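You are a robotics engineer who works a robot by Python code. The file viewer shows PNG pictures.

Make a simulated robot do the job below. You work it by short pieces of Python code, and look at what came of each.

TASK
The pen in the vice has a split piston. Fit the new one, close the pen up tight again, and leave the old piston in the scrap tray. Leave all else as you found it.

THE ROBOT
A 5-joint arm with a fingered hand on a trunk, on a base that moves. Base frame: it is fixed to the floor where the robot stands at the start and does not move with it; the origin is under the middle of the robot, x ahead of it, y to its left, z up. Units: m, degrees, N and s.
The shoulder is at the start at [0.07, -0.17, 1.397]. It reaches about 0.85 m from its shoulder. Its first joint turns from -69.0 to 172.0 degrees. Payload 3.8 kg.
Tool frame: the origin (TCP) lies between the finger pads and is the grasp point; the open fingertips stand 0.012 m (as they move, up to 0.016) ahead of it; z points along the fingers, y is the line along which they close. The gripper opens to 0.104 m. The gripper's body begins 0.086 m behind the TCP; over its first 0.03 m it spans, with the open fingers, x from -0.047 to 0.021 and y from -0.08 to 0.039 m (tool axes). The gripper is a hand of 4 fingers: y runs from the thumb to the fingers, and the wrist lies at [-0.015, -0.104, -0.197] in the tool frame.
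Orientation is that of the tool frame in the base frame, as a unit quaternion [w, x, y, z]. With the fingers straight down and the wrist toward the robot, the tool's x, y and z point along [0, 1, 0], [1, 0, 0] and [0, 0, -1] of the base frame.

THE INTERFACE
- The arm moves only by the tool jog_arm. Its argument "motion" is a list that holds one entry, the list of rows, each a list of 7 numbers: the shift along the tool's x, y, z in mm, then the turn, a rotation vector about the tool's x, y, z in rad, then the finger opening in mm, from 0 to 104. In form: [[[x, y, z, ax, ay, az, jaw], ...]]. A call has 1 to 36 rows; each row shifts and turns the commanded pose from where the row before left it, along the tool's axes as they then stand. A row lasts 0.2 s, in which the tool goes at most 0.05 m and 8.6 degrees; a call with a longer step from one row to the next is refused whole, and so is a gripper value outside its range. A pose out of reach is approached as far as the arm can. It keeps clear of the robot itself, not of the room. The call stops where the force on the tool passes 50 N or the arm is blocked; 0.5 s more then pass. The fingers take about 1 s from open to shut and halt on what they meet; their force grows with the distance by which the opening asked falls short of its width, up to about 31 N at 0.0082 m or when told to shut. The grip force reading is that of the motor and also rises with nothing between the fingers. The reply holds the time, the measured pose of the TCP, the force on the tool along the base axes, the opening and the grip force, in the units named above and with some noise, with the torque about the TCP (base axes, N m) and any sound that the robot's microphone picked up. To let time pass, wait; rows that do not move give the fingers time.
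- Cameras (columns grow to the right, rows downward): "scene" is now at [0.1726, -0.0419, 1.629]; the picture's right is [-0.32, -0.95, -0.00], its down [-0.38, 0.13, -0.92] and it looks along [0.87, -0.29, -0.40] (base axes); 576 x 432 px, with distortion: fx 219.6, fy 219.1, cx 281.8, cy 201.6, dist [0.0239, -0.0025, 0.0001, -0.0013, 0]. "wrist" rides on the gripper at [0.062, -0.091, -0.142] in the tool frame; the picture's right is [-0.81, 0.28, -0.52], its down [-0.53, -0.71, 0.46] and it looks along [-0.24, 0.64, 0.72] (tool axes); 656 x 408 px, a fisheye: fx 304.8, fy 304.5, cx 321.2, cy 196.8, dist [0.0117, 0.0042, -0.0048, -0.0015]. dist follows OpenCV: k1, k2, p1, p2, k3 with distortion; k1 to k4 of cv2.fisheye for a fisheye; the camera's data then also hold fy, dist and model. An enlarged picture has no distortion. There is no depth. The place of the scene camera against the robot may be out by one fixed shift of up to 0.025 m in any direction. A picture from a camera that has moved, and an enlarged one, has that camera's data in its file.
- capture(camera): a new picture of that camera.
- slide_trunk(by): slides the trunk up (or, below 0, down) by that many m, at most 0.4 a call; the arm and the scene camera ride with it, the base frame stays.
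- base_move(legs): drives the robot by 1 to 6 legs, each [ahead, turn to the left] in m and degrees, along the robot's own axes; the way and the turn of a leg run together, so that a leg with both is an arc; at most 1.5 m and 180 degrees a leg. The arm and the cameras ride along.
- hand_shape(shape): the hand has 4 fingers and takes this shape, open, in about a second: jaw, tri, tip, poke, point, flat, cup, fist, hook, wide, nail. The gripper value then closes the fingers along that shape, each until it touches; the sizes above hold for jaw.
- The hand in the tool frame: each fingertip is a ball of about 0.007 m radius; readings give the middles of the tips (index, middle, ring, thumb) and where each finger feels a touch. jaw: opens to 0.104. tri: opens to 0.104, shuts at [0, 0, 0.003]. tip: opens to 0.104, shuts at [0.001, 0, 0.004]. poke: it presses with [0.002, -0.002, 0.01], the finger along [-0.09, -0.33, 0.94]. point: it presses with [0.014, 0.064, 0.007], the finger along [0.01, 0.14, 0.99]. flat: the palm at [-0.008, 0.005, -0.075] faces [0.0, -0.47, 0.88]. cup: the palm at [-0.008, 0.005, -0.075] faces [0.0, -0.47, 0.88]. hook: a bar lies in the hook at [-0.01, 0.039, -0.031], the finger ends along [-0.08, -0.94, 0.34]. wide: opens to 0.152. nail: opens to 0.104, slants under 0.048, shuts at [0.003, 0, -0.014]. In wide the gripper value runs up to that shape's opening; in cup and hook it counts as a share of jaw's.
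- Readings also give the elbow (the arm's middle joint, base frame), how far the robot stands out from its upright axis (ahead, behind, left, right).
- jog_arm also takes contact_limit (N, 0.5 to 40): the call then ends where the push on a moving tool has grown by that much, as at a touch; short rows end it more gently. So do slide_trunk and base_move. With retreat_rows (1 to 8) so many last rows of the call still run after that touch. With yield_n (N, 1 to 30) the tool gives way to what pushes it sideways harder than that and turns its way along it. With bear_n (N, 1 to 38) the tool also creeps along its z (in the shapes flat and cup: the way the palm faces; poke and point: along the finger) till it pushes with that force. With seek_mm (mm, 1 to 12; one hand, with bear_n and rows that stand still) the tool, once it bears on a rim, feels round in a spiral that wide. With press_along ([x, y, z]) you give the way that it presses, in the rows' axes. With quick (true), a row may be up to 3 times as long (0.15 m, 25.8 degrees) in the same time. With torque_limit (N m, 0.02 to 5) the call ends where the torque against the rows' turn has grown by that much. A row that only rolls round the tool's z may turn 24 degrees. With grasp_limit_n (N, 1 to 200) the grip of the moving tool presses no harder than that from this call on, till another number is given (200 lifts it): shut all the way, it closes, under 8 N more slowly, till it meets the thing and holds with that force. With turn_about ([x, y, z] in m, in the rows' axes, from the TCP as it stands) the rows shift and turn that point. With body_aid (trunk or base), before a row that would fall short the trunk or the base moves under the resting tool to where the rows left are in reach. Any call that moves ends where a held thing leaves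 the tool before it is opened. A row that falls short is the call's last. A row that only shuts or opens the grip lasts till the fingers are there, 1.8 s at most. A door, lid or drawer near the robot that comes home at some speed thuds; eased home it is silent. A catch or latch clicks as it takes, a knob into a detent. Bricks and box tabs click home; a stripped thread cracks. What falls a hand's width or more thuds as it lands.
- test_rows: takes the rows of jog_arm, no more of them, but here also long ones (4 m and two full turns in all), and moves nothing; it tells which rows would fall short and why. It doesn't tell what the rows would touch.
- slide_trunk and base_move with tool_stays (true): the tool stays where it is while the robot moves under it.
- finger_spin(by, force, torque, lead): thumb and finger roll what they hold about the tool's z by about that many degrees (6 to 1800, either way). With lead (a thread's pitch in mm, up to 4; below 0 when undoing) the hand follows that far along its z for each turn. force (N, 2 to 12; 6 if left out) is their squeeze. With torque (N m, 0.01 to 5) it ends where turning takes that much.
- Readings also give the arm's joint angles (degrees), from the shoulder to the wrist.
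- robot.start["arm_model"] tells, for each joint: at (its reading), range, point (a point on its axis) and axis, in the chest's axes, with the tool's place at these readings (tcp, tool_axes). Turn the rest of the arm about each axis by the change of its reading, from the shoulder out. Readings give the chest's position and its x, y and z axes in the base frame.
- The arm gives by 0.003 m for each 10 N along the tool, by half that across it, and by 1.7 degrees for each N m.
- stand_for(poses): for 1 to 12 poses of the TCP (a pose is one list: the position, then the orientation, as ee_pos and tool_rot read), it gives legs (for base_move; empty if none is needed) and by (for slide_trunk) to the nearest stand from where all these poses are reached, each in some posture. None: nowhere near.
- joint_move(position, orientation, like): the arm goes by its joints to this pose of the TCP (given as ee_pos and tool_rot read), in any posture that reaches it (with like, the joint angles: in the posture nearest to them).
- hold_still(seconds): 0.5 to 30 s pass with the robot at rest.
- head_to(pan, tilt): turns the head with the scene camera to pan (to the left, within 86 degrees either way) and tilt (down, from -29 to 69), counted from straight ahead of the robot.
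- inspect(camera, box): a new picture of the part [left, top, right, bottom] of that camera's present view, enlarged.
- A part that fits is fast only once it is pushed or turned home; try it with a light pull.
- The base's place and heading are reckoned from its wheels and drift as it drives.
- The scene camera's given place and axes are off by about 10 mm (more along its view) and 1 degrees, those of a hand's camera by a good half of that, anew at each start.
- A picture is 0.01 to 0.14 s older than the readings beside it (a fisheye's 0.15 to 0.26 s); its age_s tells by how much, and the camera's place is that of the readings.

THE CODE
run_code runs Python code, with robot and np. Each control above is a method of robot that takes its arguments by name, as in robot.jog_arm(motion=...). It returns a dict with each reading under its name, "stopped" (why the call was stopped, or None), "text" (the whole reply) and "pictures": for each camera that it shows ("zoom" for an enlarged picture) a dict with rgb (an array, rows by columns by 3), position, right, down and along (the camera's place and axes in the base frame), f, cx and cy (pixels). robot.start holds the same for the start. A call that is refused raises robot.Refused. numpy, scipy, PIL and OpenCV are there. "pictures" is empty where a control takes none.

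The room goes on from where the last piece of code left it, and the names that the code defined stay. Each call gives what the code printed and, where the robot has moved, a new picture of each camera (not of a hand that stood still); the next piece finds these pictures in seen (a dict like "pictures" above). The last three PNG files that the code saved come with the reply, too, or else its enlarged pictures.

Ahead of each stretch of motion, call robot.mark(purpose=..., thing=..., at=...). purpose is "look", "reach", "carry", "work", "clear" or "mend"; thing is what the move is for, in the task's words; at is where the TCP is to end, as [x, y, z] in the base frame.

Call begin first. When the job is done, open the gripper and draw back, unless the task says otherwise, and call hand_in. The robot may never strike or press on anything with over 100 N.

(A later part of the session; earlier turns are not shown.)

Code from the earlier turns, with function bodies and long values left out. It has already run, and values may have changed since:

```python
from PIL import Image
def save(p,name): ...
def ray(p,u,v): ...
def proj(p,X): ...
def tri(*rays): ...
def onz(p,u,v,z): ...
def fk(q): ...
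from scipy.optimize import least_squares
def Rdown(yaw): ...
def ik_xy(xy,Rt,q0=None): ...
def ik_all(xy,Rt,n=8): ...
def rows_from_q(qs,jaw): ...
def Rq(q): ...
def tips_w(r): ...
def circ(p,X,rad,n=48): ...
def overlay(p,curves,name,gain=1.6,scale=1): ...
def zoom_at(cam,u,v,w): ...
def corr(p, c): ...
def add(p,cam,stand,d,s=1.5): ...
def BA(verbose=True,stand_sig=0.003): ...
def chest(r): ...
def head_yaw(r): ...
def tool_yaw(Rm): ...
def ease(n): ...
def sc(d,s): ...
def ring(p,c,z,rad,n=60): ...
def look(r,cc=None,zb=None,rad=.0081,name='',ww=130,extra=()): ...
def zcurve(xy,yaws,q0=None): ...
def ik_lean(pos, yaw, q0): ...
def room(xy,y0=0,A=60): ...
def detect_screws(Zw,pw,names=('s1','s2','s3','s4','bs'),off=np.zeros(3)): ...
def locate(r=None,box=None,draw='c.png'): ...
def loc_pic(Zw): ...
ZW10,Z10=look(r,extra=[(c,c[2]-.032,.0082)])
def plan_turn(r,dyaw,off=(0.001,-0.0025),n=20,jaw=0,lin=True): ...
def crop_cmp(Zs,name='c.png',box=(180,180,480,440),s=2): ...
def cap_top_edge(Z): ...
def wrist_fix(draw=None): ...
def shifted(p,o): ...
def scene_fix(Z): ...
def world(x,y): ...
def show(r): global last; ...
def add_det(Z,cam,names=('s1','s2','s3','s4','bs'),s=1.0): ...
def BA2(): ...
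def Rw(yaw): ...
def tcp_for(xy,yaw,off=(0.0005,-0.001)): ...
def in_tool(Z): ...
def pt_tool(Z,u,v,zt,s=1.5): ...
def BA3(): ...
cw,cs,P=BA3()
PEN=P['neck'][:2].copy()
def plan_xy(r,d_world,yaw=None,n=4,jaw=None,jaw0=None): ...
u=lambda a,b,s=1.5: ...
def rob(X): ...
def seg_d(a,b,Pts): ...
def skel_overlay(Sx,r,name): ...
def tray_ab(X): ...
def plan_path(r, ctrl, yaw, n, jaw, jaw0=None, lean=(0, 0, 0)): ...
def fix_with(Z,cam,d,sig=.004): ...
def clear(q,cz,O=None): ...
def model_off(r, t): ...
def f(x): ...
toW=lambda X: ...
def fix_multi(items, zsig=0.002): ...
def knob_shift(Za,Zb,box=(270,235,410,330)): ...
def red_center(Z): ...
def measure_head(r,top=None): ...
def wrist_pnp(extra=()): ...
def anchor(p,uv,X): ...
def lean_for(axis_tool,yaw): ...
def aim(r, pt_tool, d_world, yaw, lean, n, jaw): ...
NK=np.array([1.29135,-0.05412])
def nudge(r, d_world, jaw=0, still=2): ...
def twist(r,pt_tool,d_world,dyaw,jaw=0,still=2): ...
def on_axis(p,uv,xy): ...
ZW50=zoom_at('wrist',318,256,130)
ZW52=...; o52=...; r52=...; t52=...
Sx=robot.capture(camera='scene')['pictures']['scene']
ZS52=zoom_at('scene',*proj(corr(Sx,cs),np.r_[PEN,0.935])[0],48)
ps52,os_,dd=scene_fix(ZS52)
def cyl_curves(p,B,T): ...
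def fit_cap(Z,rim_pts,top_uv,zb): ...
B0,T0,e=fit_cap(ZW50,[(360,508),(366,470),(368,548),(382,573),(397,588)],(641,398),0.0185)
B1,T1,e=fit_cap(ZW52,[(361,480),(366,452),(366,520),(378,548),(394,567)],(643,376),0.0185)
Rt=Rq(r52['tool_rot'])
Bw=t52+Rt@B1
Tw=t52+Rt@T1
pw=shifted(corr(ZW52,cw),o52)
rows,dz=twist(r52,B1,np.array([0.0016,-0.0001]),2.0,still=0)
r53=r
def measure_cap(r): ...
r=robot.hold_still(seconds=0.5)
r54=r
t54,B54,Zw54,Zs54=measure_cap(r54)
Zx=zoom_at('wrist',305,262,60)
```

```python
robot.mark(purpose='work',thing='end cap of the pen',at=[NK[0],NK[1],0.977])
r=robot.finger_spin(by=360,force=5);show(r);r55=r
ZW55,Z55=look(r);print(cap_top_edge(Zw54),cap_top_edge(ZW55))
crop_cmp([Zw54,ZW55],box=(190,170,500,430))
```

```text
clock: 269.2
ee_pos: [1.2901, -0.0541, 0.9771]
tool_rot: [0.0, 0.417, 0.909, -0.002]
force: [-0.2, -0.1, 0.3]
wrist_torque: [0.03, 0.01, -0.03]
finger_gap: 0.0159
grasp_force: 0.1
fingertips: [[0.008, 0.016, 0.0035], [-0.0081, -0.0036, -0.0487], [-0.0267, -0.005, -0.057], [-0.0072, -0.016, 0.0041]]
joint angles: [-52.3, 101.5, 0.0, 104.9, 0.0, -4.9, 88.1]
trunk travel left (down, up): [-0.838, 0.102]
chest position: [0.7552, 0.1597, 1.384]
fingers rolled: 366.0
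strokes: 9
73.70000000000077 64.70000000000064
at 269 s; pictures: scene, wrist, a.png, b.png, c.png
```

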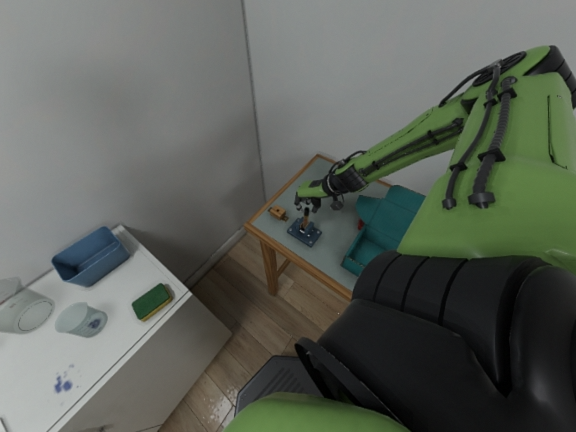

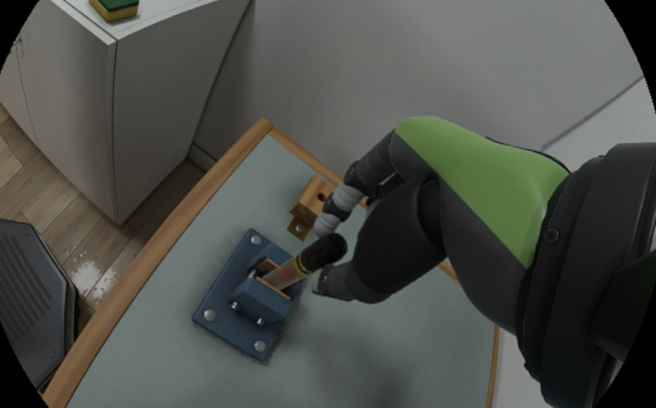

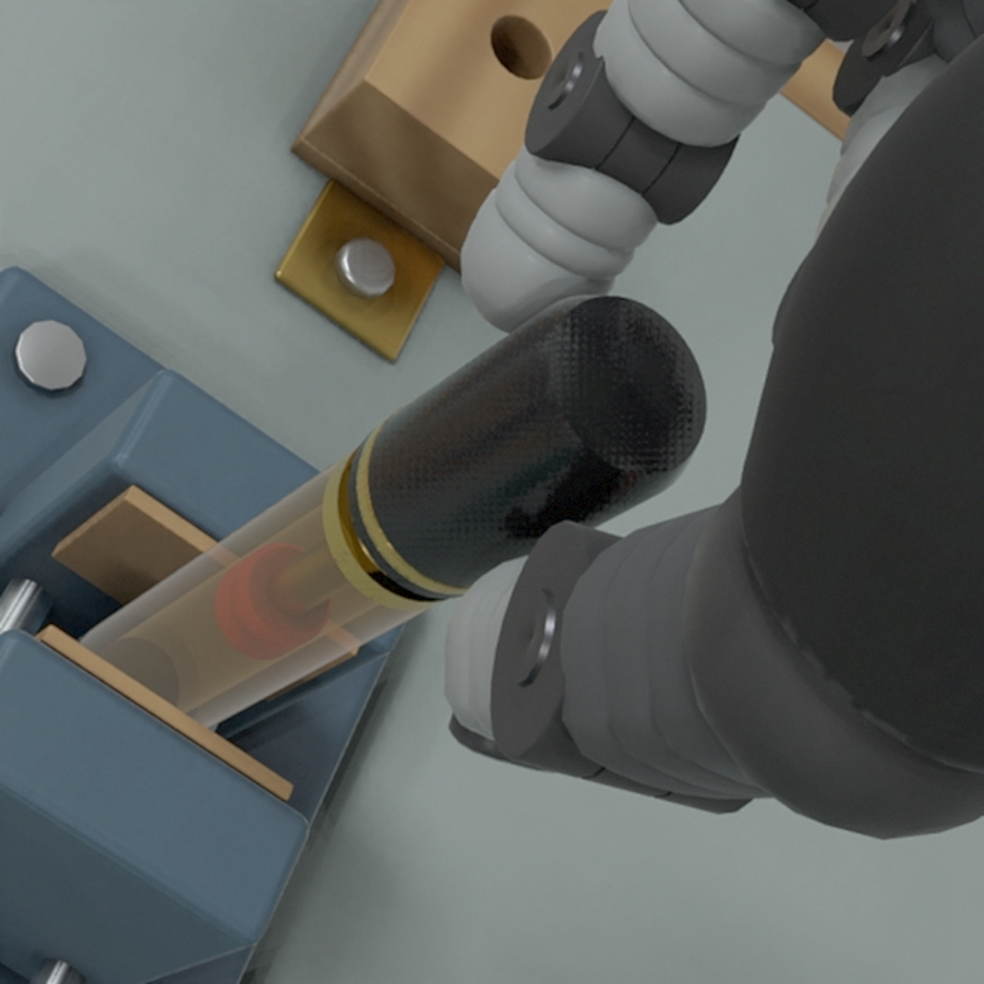

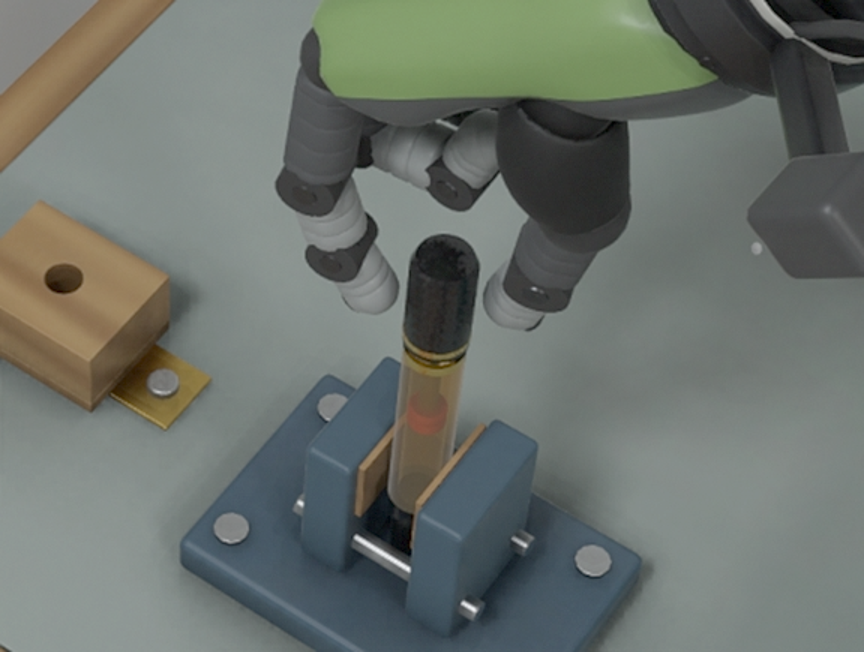

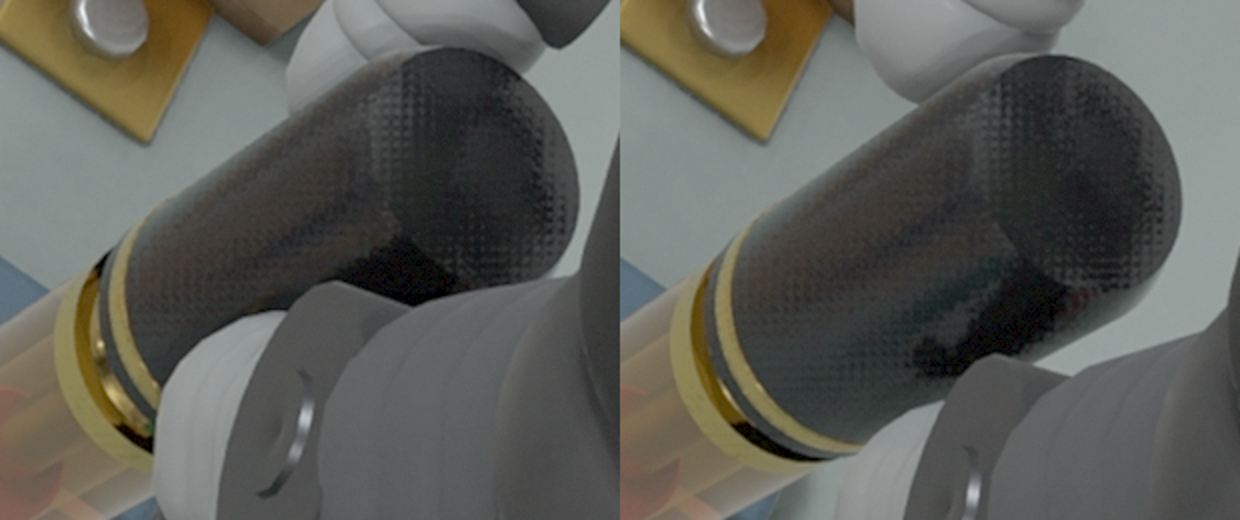

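```python
r=robot.finger_spin(by=480,force=6);show(r);r56=r
ZW56,Z56=look(r);print(cap_top_edge(ZW55),cap_top_edge(ZW56))
crop_cmp([ZW55,ZW56],box=(190,170,500,430))
```

```text
clock: 293.8
ee_pos: [1.2902, -0.0541, 0.9772]
tool_rot: [0.0, 0.417, 0.909, -0.002]
force: [-0.6, 0.5, 0.5]
mean force: [-0.69, -0.82, 0.17]
wrist_torque: [0.01, -0.01, -0.01]
finger_gap: 0.0117
grasp_force: 0.0
fingertips: [[0.0041, 0.0171, 0.0055], [-0.0081, -0.0036, -0.0487], [-0.0267, -0.005, -0.057], [-0.0055, -0.0176, 0.0037]]
joint angles: [-52.3, 101.5, 0.0, 104.9, 0.0, -4.9, 88.1]
trunk travel left (down, up): [-0.838, 0.102]
chest position: [0.7553, 0.1597, 1.384]
fingers rolled: 481.0
strokes: 11
64.70000000000064 54.140000000000484
at 294 s; pictures: scene, wrist, a.png, b.png, c.png
```

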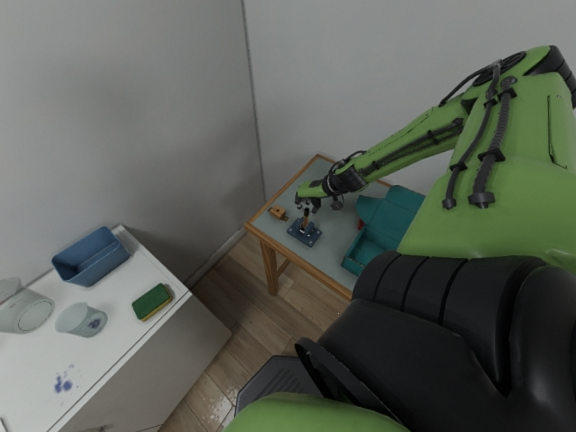

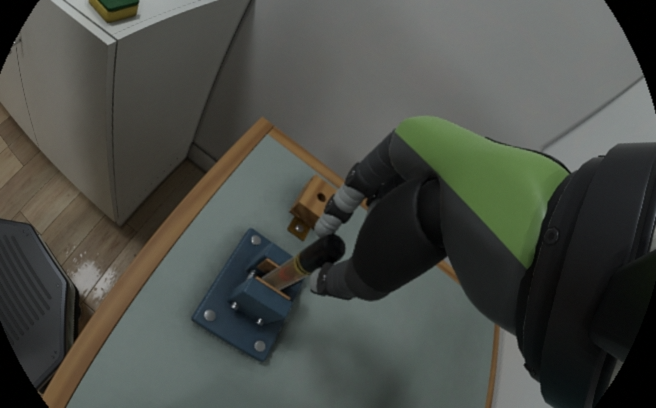

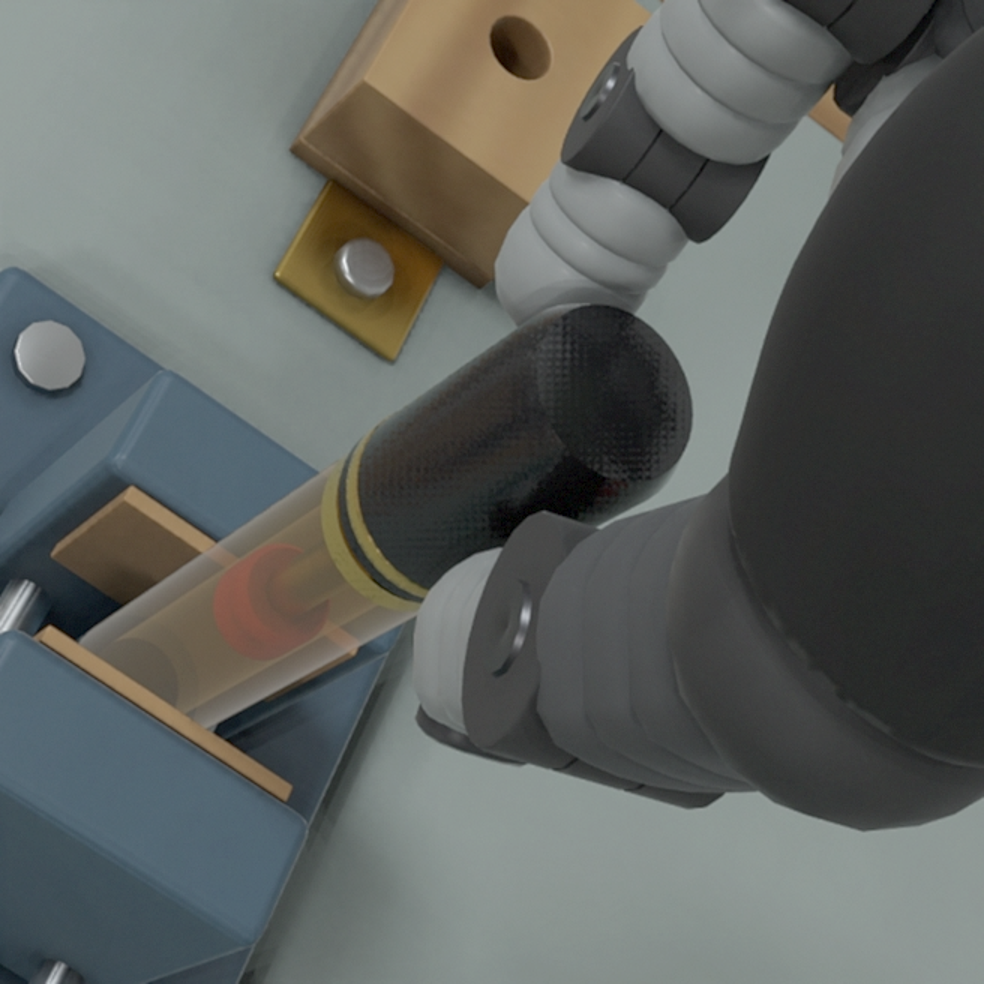

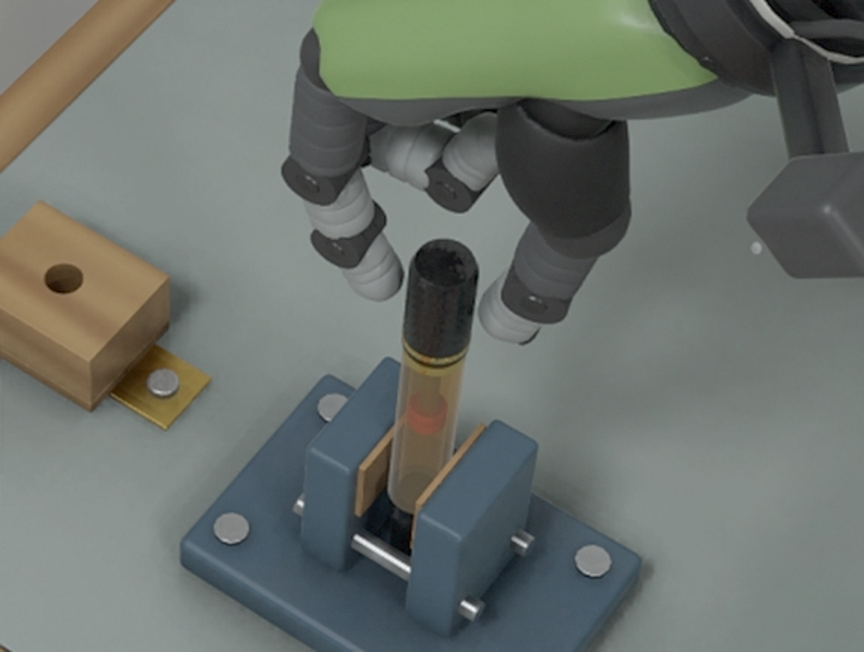

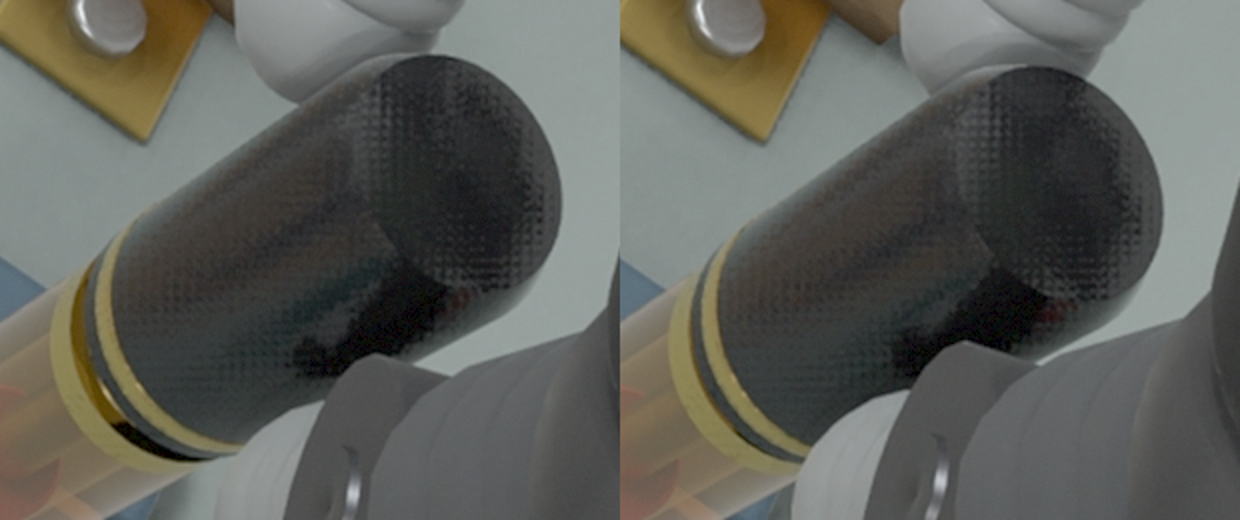

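```python
print(r56['text'])
Zs=look(r56)
```

```text
clock: 293.8
ee_pos: [1.2902, -0.0541, 0.9772]
tool_rot: [0.0, 0.417, 0.909, -0.002]
force: [-0.6, 0.5, 0.5]
mean force: [-0.69, -0.82, 0.17]
wrist_torque: [0.01, -0.01, -0.01]
finger_gap: 0.0117
grasp_force: 0.0
shape: tip
fingertips: [[0.0041, 0.0171, 0.0055], [-0.0081, -0.0036, -0.0487], [-0.0267, -0.005, -0.057], [-0.0055, -0.0176, 0.0037]]
joint angles: [-52.3, 101.5, 0.0, 104.9, 0.0, -4.9, 88.1]
elbow: [1.0898, -0.2404, 1.4049]
trunk travel left (down, up): [-0.838, 0.102]
robot x, y, heading: [0.7537, 0.1574, 24.4]
stands out: [0.449, 0.272, 0.309, 0.569]
chest position: [0.7553, 0.1597, 1.384]
chest axes: [[0.9129, 0.4082, 0.0], [-0.4082, 0.9129, 0.0003], [0.0001, -0.0003, 1.0]]
head pan, tilt: [-42.1, 50.1]
fingers rolled: 481.0
strokes: 11
at 294 s; pictures: a.png, b.png
```

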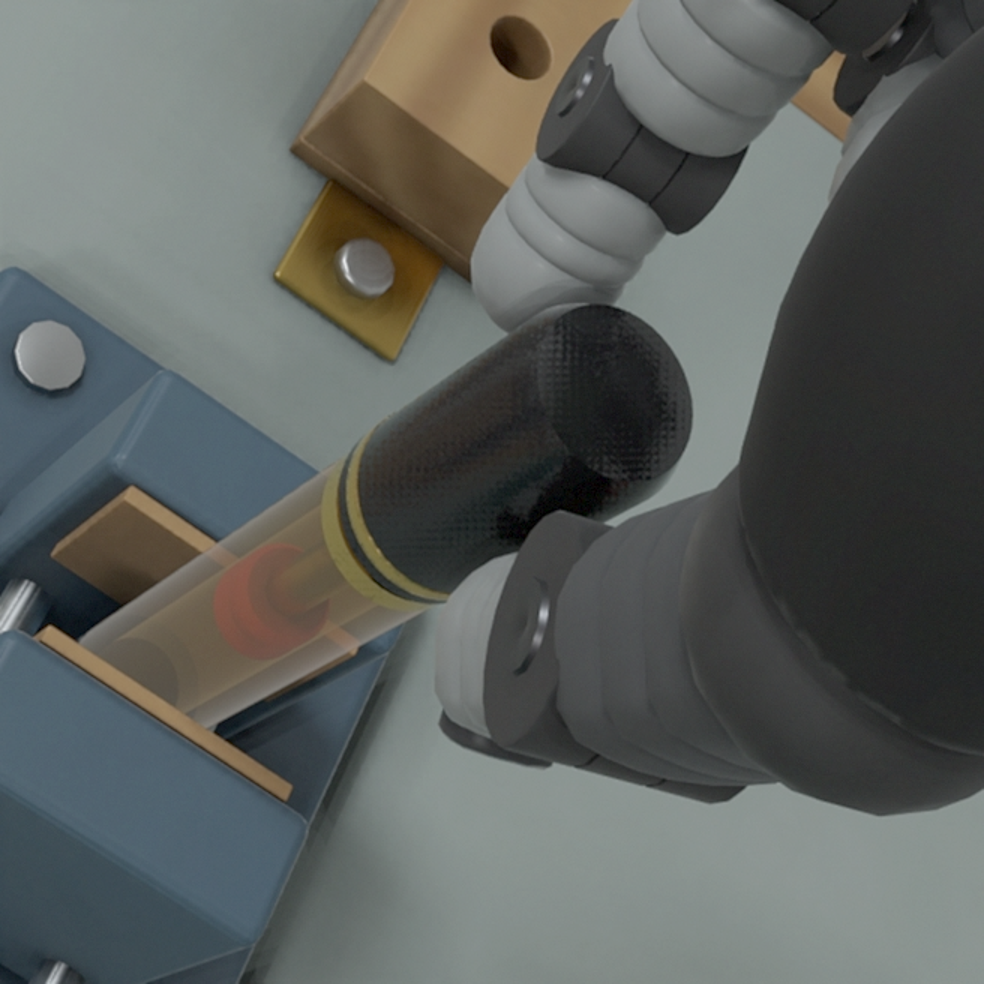

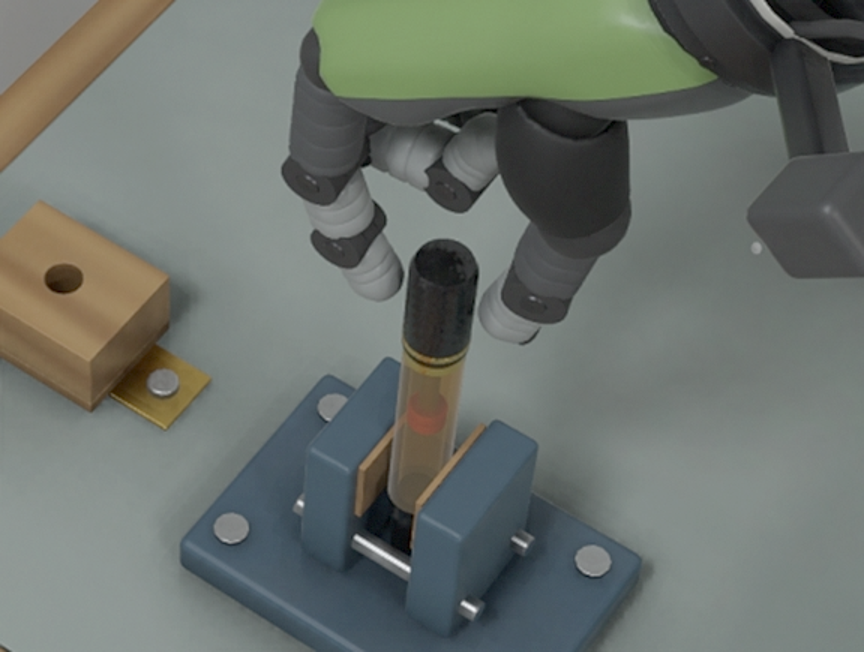

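```python
robot.mark(purpose='work',thing='pen cap: screw home',at=[1.2902,-0.0541,0.977])
r57=robot.finger_spin(by=200,force=9)
show(r57)
ZW57,ZS57=look(r57)
print(cap_top_edge(ZW57),cap_top_edge(ZW56))
crop_cmp([ZW56,ZW57],box=(190,170,500,430))
```

```text
clock: 308.7
ee_pos: [1.2902, -0.0541, 0.9771]
tool_rot: [0.0, 0.417, 0.909, -0.002]
force: [-0.6, 0.0, 0.4]
mean force: [-0.41, -0.36, 0.28]
wrist_torque: [0.01, 0.02, 0.01]
finger_gap: 0.0196
grasp_force: 0.1
fingertips: [[0.0047, 0.0184, 0.0041], [-0.0087, -0.0027, -0.0487], [-0.0248, -0.0063, -0.0571], [-0.0031, -0.0172, 0.0024]]
joint angles: [-52.3, 101.5, 0.0, 104.9, 0.0, -4.9, 88.1]
trunk travel left (down, up): [-0.838, 0.102]
chest position: [0.7553, 0.1597, 1.384]
fingers rolled: 200.0
strokes: 6
50.74000000000044 54.140000000000484
at 309 s; pictures: scene, wrist, a.png, b.png, c.png
```

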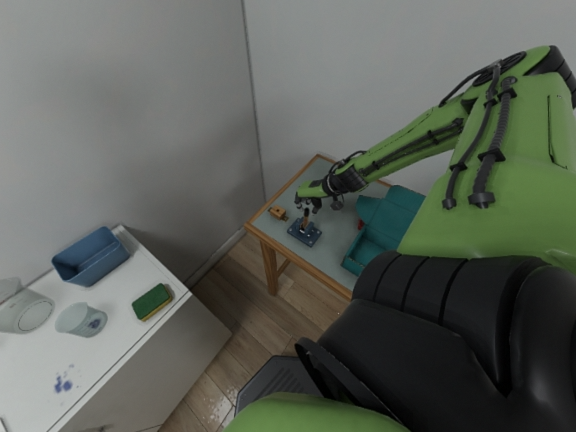

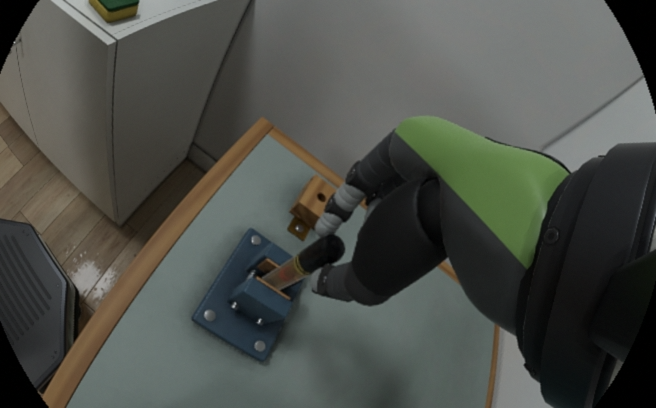

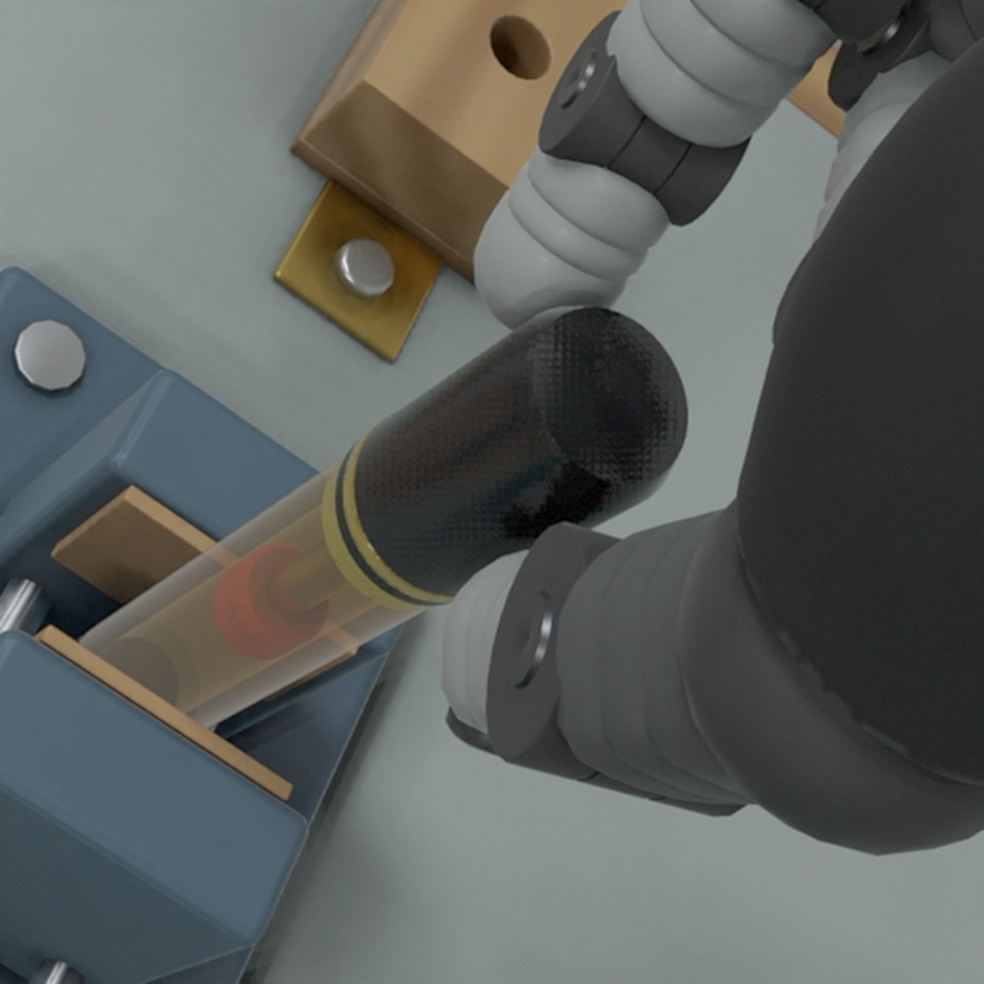

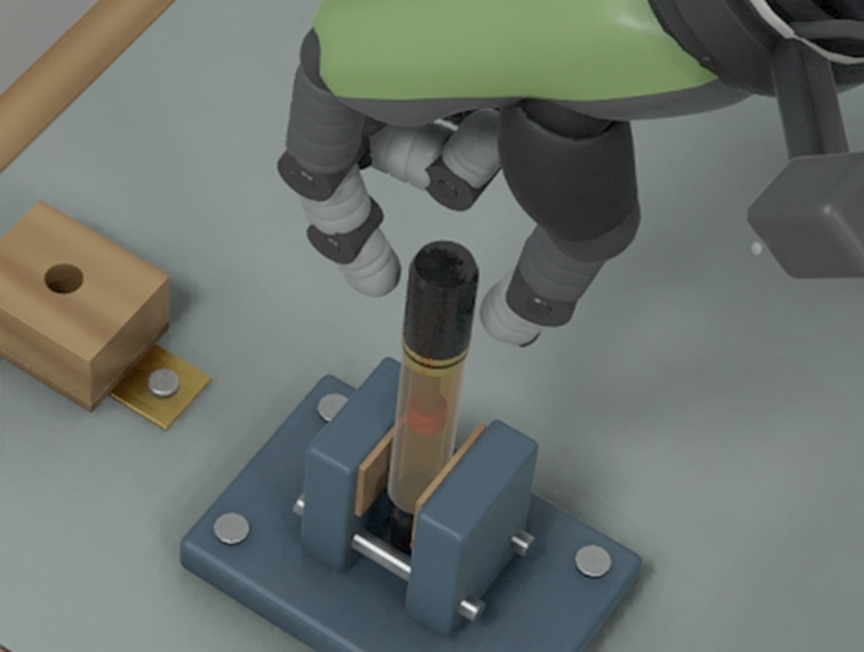

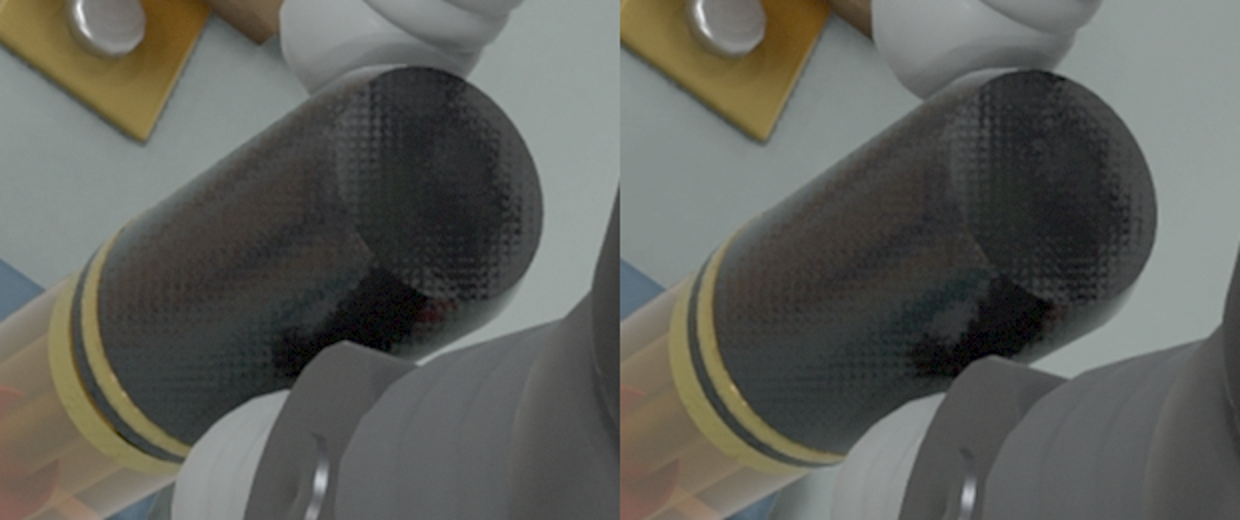

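```python
print(r57['text'])
Image.fromarray(ZW10['rgb']).resize((984,984),Image.BICUBIC).save('a.png')
Zz=zoom_at('wrist',305,266,70)
Image.fromarray(np.clip(255*(Zz['rgb']/255.)**(1/1.5),0,255).astype(np.uint8)).resize((984,984),Image.BICUBIC).save('b.png')
print(ZW10['position'],ZW57['position'])
```

```text
clock: 308.7
ee_pos: [1.2902, -0.0541, 0.9771]
tool_rot: [0.0, 0.417, 0.909, -0.002]
force: [-0.6, 0.0, 0.4]
mean force: [-0.41, -0.36, 0.28]
wrist_torque: [0.01, 0.02, 0.01]
finger_gap: 0.0196
grasp_force: 0.1
shape: tip
fingertips: [[0.0047, 0.0184, 0.0041], [-0.0087, -0.0027, -0.0487], [-0.0248, -0.0063, -0.0571], [-0.0031, -0.0172, 0.0024]]
joint angles: [-52.3, 101.5, 0.0, 104.9, 0.0, -4.9, 88.1]
elbow: [1.0898, -0.2404, 1.4049]
trunk travel left (down, up): [-0.838, 0.102]
robot x, y, heading: [0.7537, 0.1574, 24.4]
stands out: [0.449, 0.272, 0.309, 0.569]
chest position: [0.7553, 0.1597, 1.384]
chest axes: [[0.9129, 0.4082, 0.0], [-0.4082, 0.9129, 0.0003], [0.0002, -0.0003, 1.0]]
head pan, tilt: [-42.1, 50.1]
fingers rolled: 200.0
strokes: 6
[ 1.185  -0.0348  1.1167] [ 1.1817 -0.0667  1.1194]
at 309 s; pictures: a.png, b.png
```

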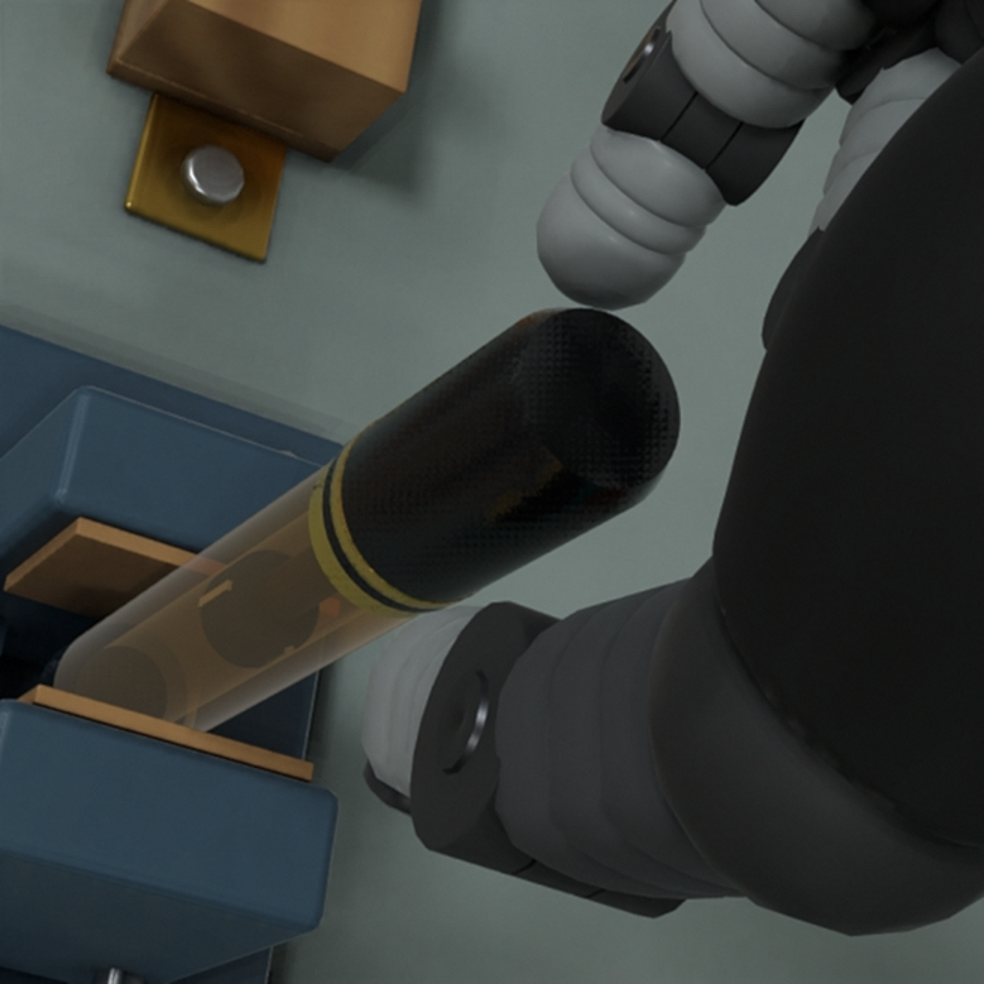

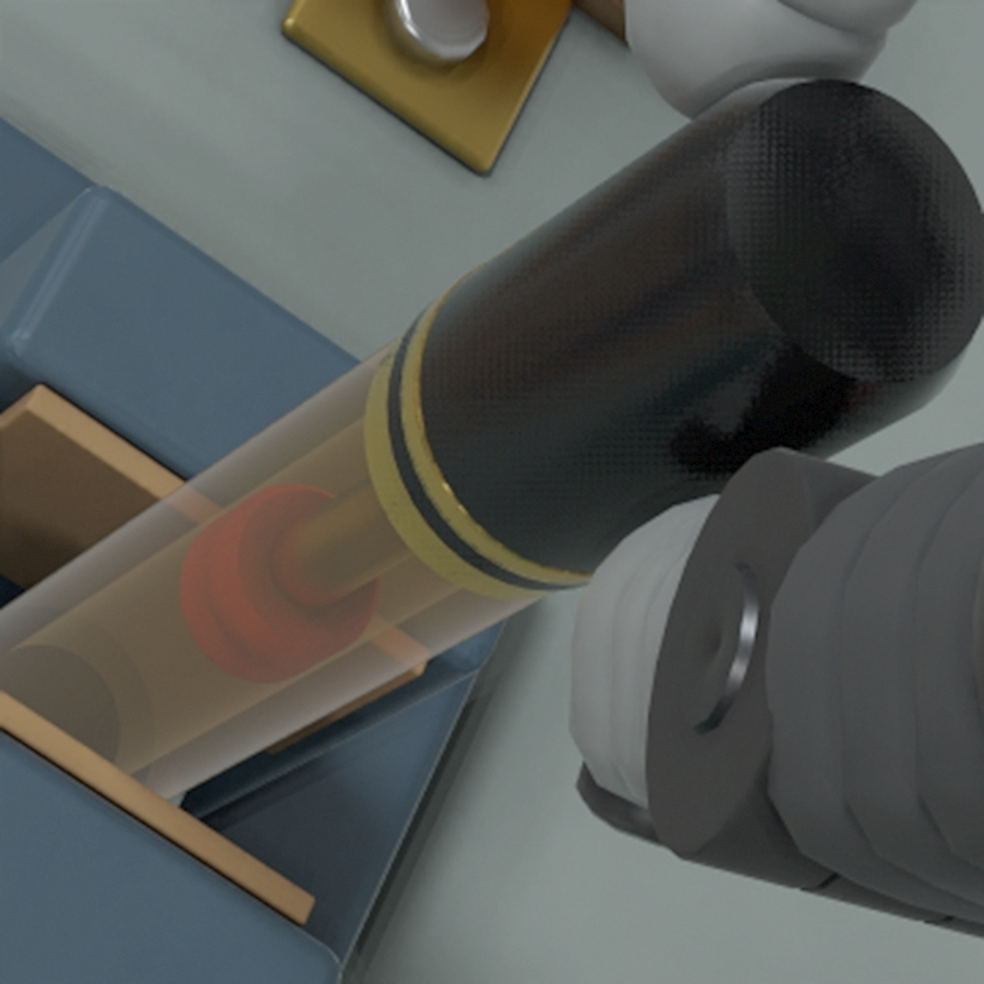

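```python
for dy in (-20,-30,-36):
    rows,qs,zs=plan_turn(r57,dy,off=(0.0003,0.0),n=30)
    print(dy,np.round(zs[::3]*1000,1),np.round(qs[-1],1),np.round(rows[0],4))
t=robot.test_rows(motion=[rows]);print(t['text'])
```

```text
-20 [ 0.  -0.4 -0.7 -0.9 -1.  -0.9 -0.8 -0.5 -0.2  0.2  0.7] [-53.5 102.8   0.  111.9   0.  -24.  105.4] [ 0.     -0.0035  0.1568  0.      0.      0.0116  0.    ]
-30 [ 0.  -0.6 -0.9 -1.  -0.8 -0.3  0.2  0.9  1.5  2.   2.2] [-56.2 107.2   0.  114.9   0.  -33.2 118. ] [ 0.     -0.0052  0.2299  0.      0.      0.0175  0.    ]
-36 [ 0.  -0.7 -1.  -0.9 -0.4  0.2  1.   1.8  2.2  1.9  0.4] [-59.2 111.5   0.  116.    0.  -38.3 127.6] [ 0.0001 -0.0063  0.2722  0.      0.      0.0209  0.    ]
every row is in reach
fingertips at the last pose, as now bent (base frame): [[1.309, -0.048, 0.973], [1.29, -0.064, 1.027], [1.288, -0.08, 1.036], [1.275, -0.061, 0.975]]
at 309 s; pictures: scene, wrist
```

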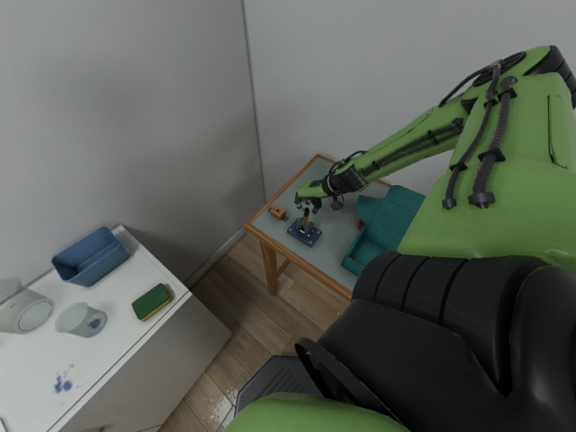

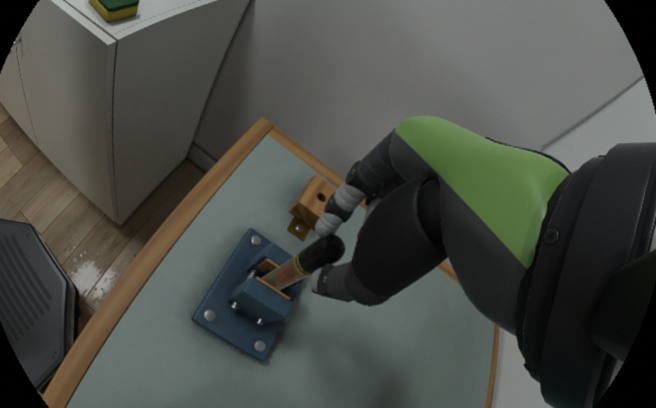

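```python
rows,qs,zs=plan_turn(r57,-30,off=(0.0003,0.0),n=26)
rows=[[0,0,0,0,0,0,0]]+[list(map(float,x)) for x in rows]+[[0,0,0,0,0,0,0]]*2
robot.mark(purpose='work',thing='pen cap: tighten',at=[1.2902,-0.0541,0.977])
r58=robot.jog_arm(motion=[rows],grasp_limit_n=22,torque_limit=0.16)
show(r58);print(r58['stopped'])
print(tool_yaw(fk(np.array(r58['joint angles']))[1]))
ZW58,ZS58=look(r58)
```

```text
clock: 316.8
ee_pos: [1.292, -0.0571, 0.9786]
tool_rot: [0.0, 0.636, 0.771, 0.001]
force: [-1.6, -3.6, -2.3]
mean force: [-1.81, -3.88, -2.58]
wrist_torque: [-0.04, 0.0, 0.08]
finger_gap: 0.009
grasp_force: 21.9
fingertips: [[0.0016, 0.0119, 0.0034], [-0.0084, -0.0022, -0.0593], [-0.0249, -0.004, -0.0645], [0.0012, -0.0133, 0.0019]]
touch: [[0.0016, 0.0081, 0.0045], -, -, [0.001, -0.0093, 0.0031]]
joint angles: [-56.1, 106.7, 0.0, 114.7, 0.0, -33.0, 117.4]
trunk travel left (down, up): [-0.838, 0.102]
chest position: [0.7562, 0.1581, 1.3863]
None
-13.162346115846203
at 317 s; pictures: scene, wrist, a.png, b.png
```

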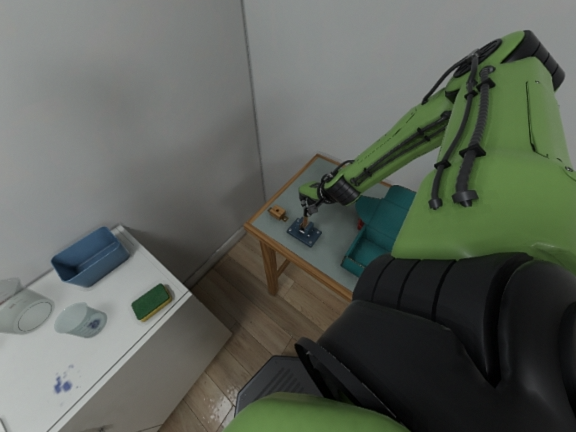

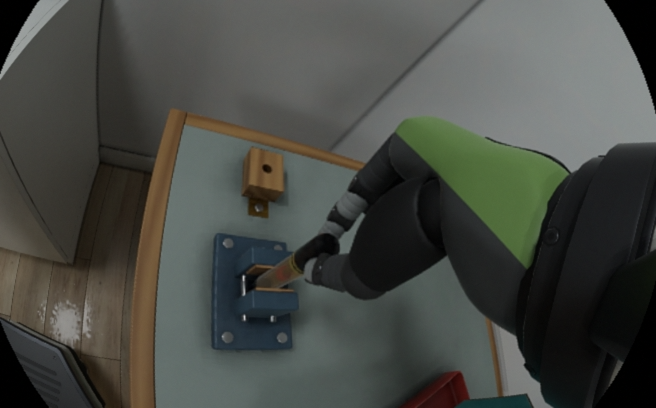

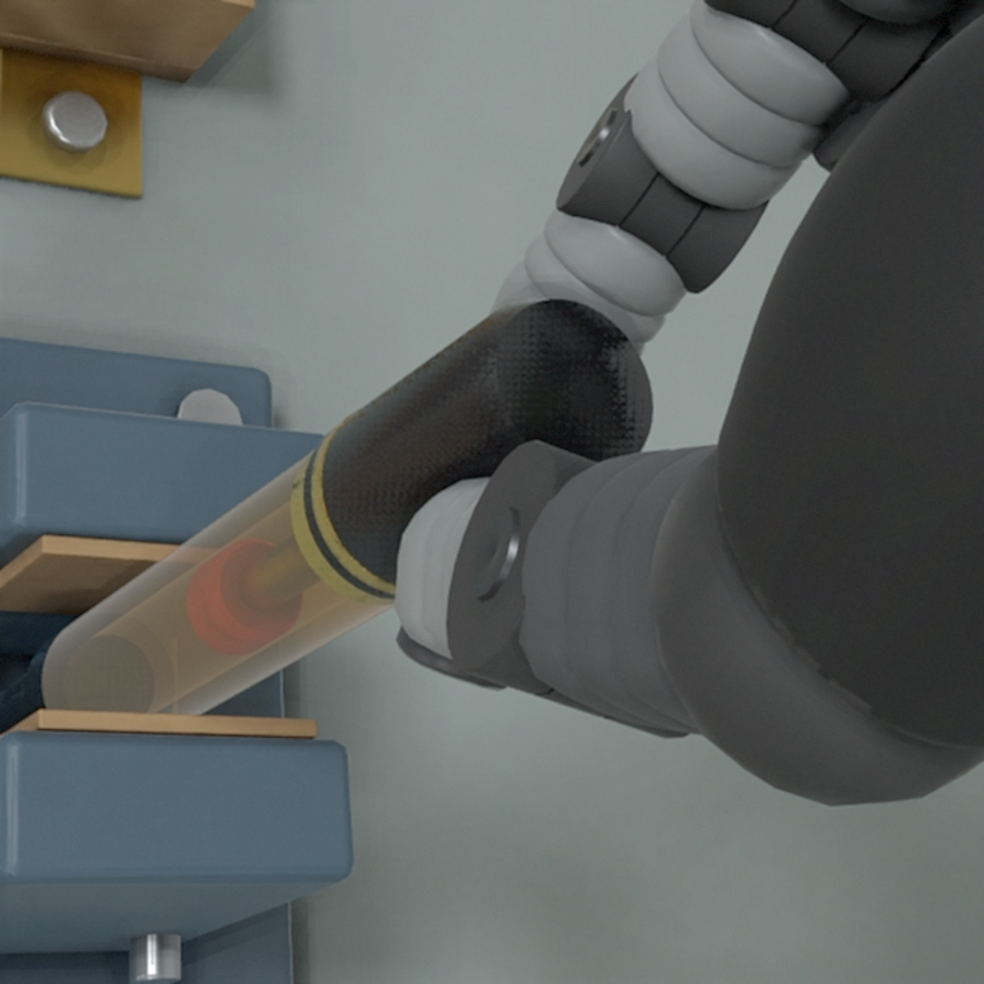

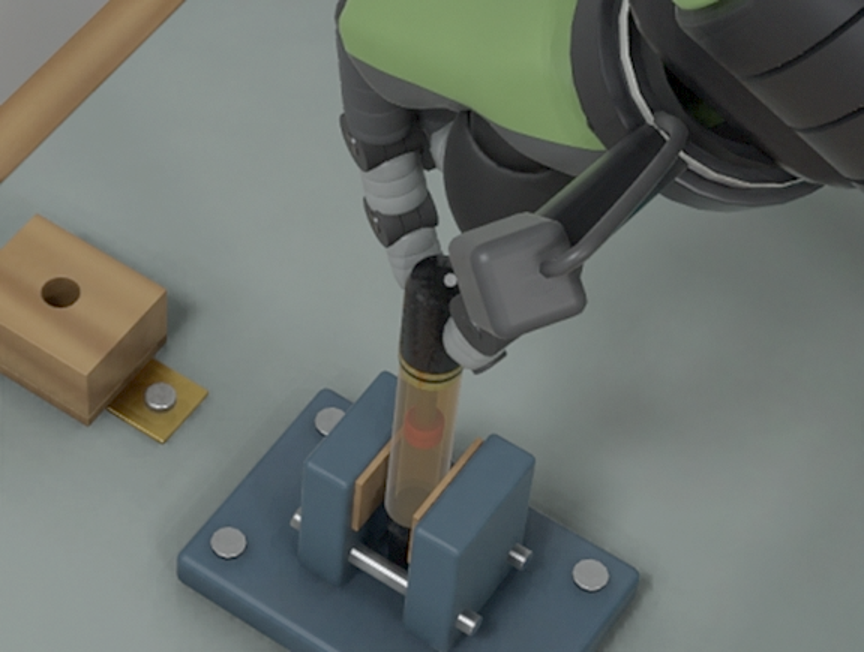

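```python
idx=[26,25,22,18,13,8,4,1,0]
back=rows_from_q([qs[i] for i in idx],26)
back=[[0,0,0,0,0,0,26]]+[list(map(float,x)) for x in back]
print(np.round(back,3))
robot.mark(purpose='work',thing='pen cap: tighten (new grip for the next stroke)',at=[1.2902,-0.0541,0.977])
r59=robot.jog_arm(motion=[back])
show(r59);print(r59['stopped'])
print(tool_yaw(fk(np.array(r59['joint angles']))[1]))
ZW59,ZS59=look(r59);print(cap_top_edge(ZW59))
crop_cmp([ZW57,ZW59],box=(190,170,500,430))
```

```text
[[ 0.     0.     0.     0.     0.     0.    26.   ]
 [ 0.     0.006  0.002  0.    -0.    -0.02  26.   ]
 [ 0.001  0.018  0.38   0.    -0.    -0.06  26.   ]
 [ 0.001  0.024  0.957  0.    -0.    -0.081 26.   ]
 [ 0.002  0.03   1.19   0.    -0.    -0.101 26.   ]
 [ 0.002  0.03   0.607  0.     0.    -0.101 26.   ]
 [ 0.001  0.024 -0.154  0.     0.    -0.081 26.   ]
 [ 0.001  0.018 -0.539  0.     0.    -0.06  26.   ]
 [ 0.     0.006 -0.263 -0.    -0.    -0.02  26.   ]]
clock: 320.1
ee_pos: [1.2927, -0.0544, 0.9769]
tool_rot: [0.0, 0.416, 0.909, -0.002]
force: [0.3, -0.3, 0.3]
wrist_torque: [-0.05, 0.02, 0.01]
finger_gap: 0.0259
grasp_force: 0.0
fingertips: [[0.0003, 0.0209, 0.0042], [-0.0082, -0.0045, -0.0482], [-0.0242, -0.0061, -0.0564], [0.0002, -0.0209, 0.0031]]
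joint angles: [-52.3, 101.6, 0.0, 105.0, 0.0, -5.0, 88.2]
trunk travel left (down, up): [-0.838, 0.102]
chest position: [0.7557, 0.1604, 1.3843]
None
16.688657299316134
46.66000000000039
at 320 s; pictures: scene, wrist, a.png, b.png, c.png
```

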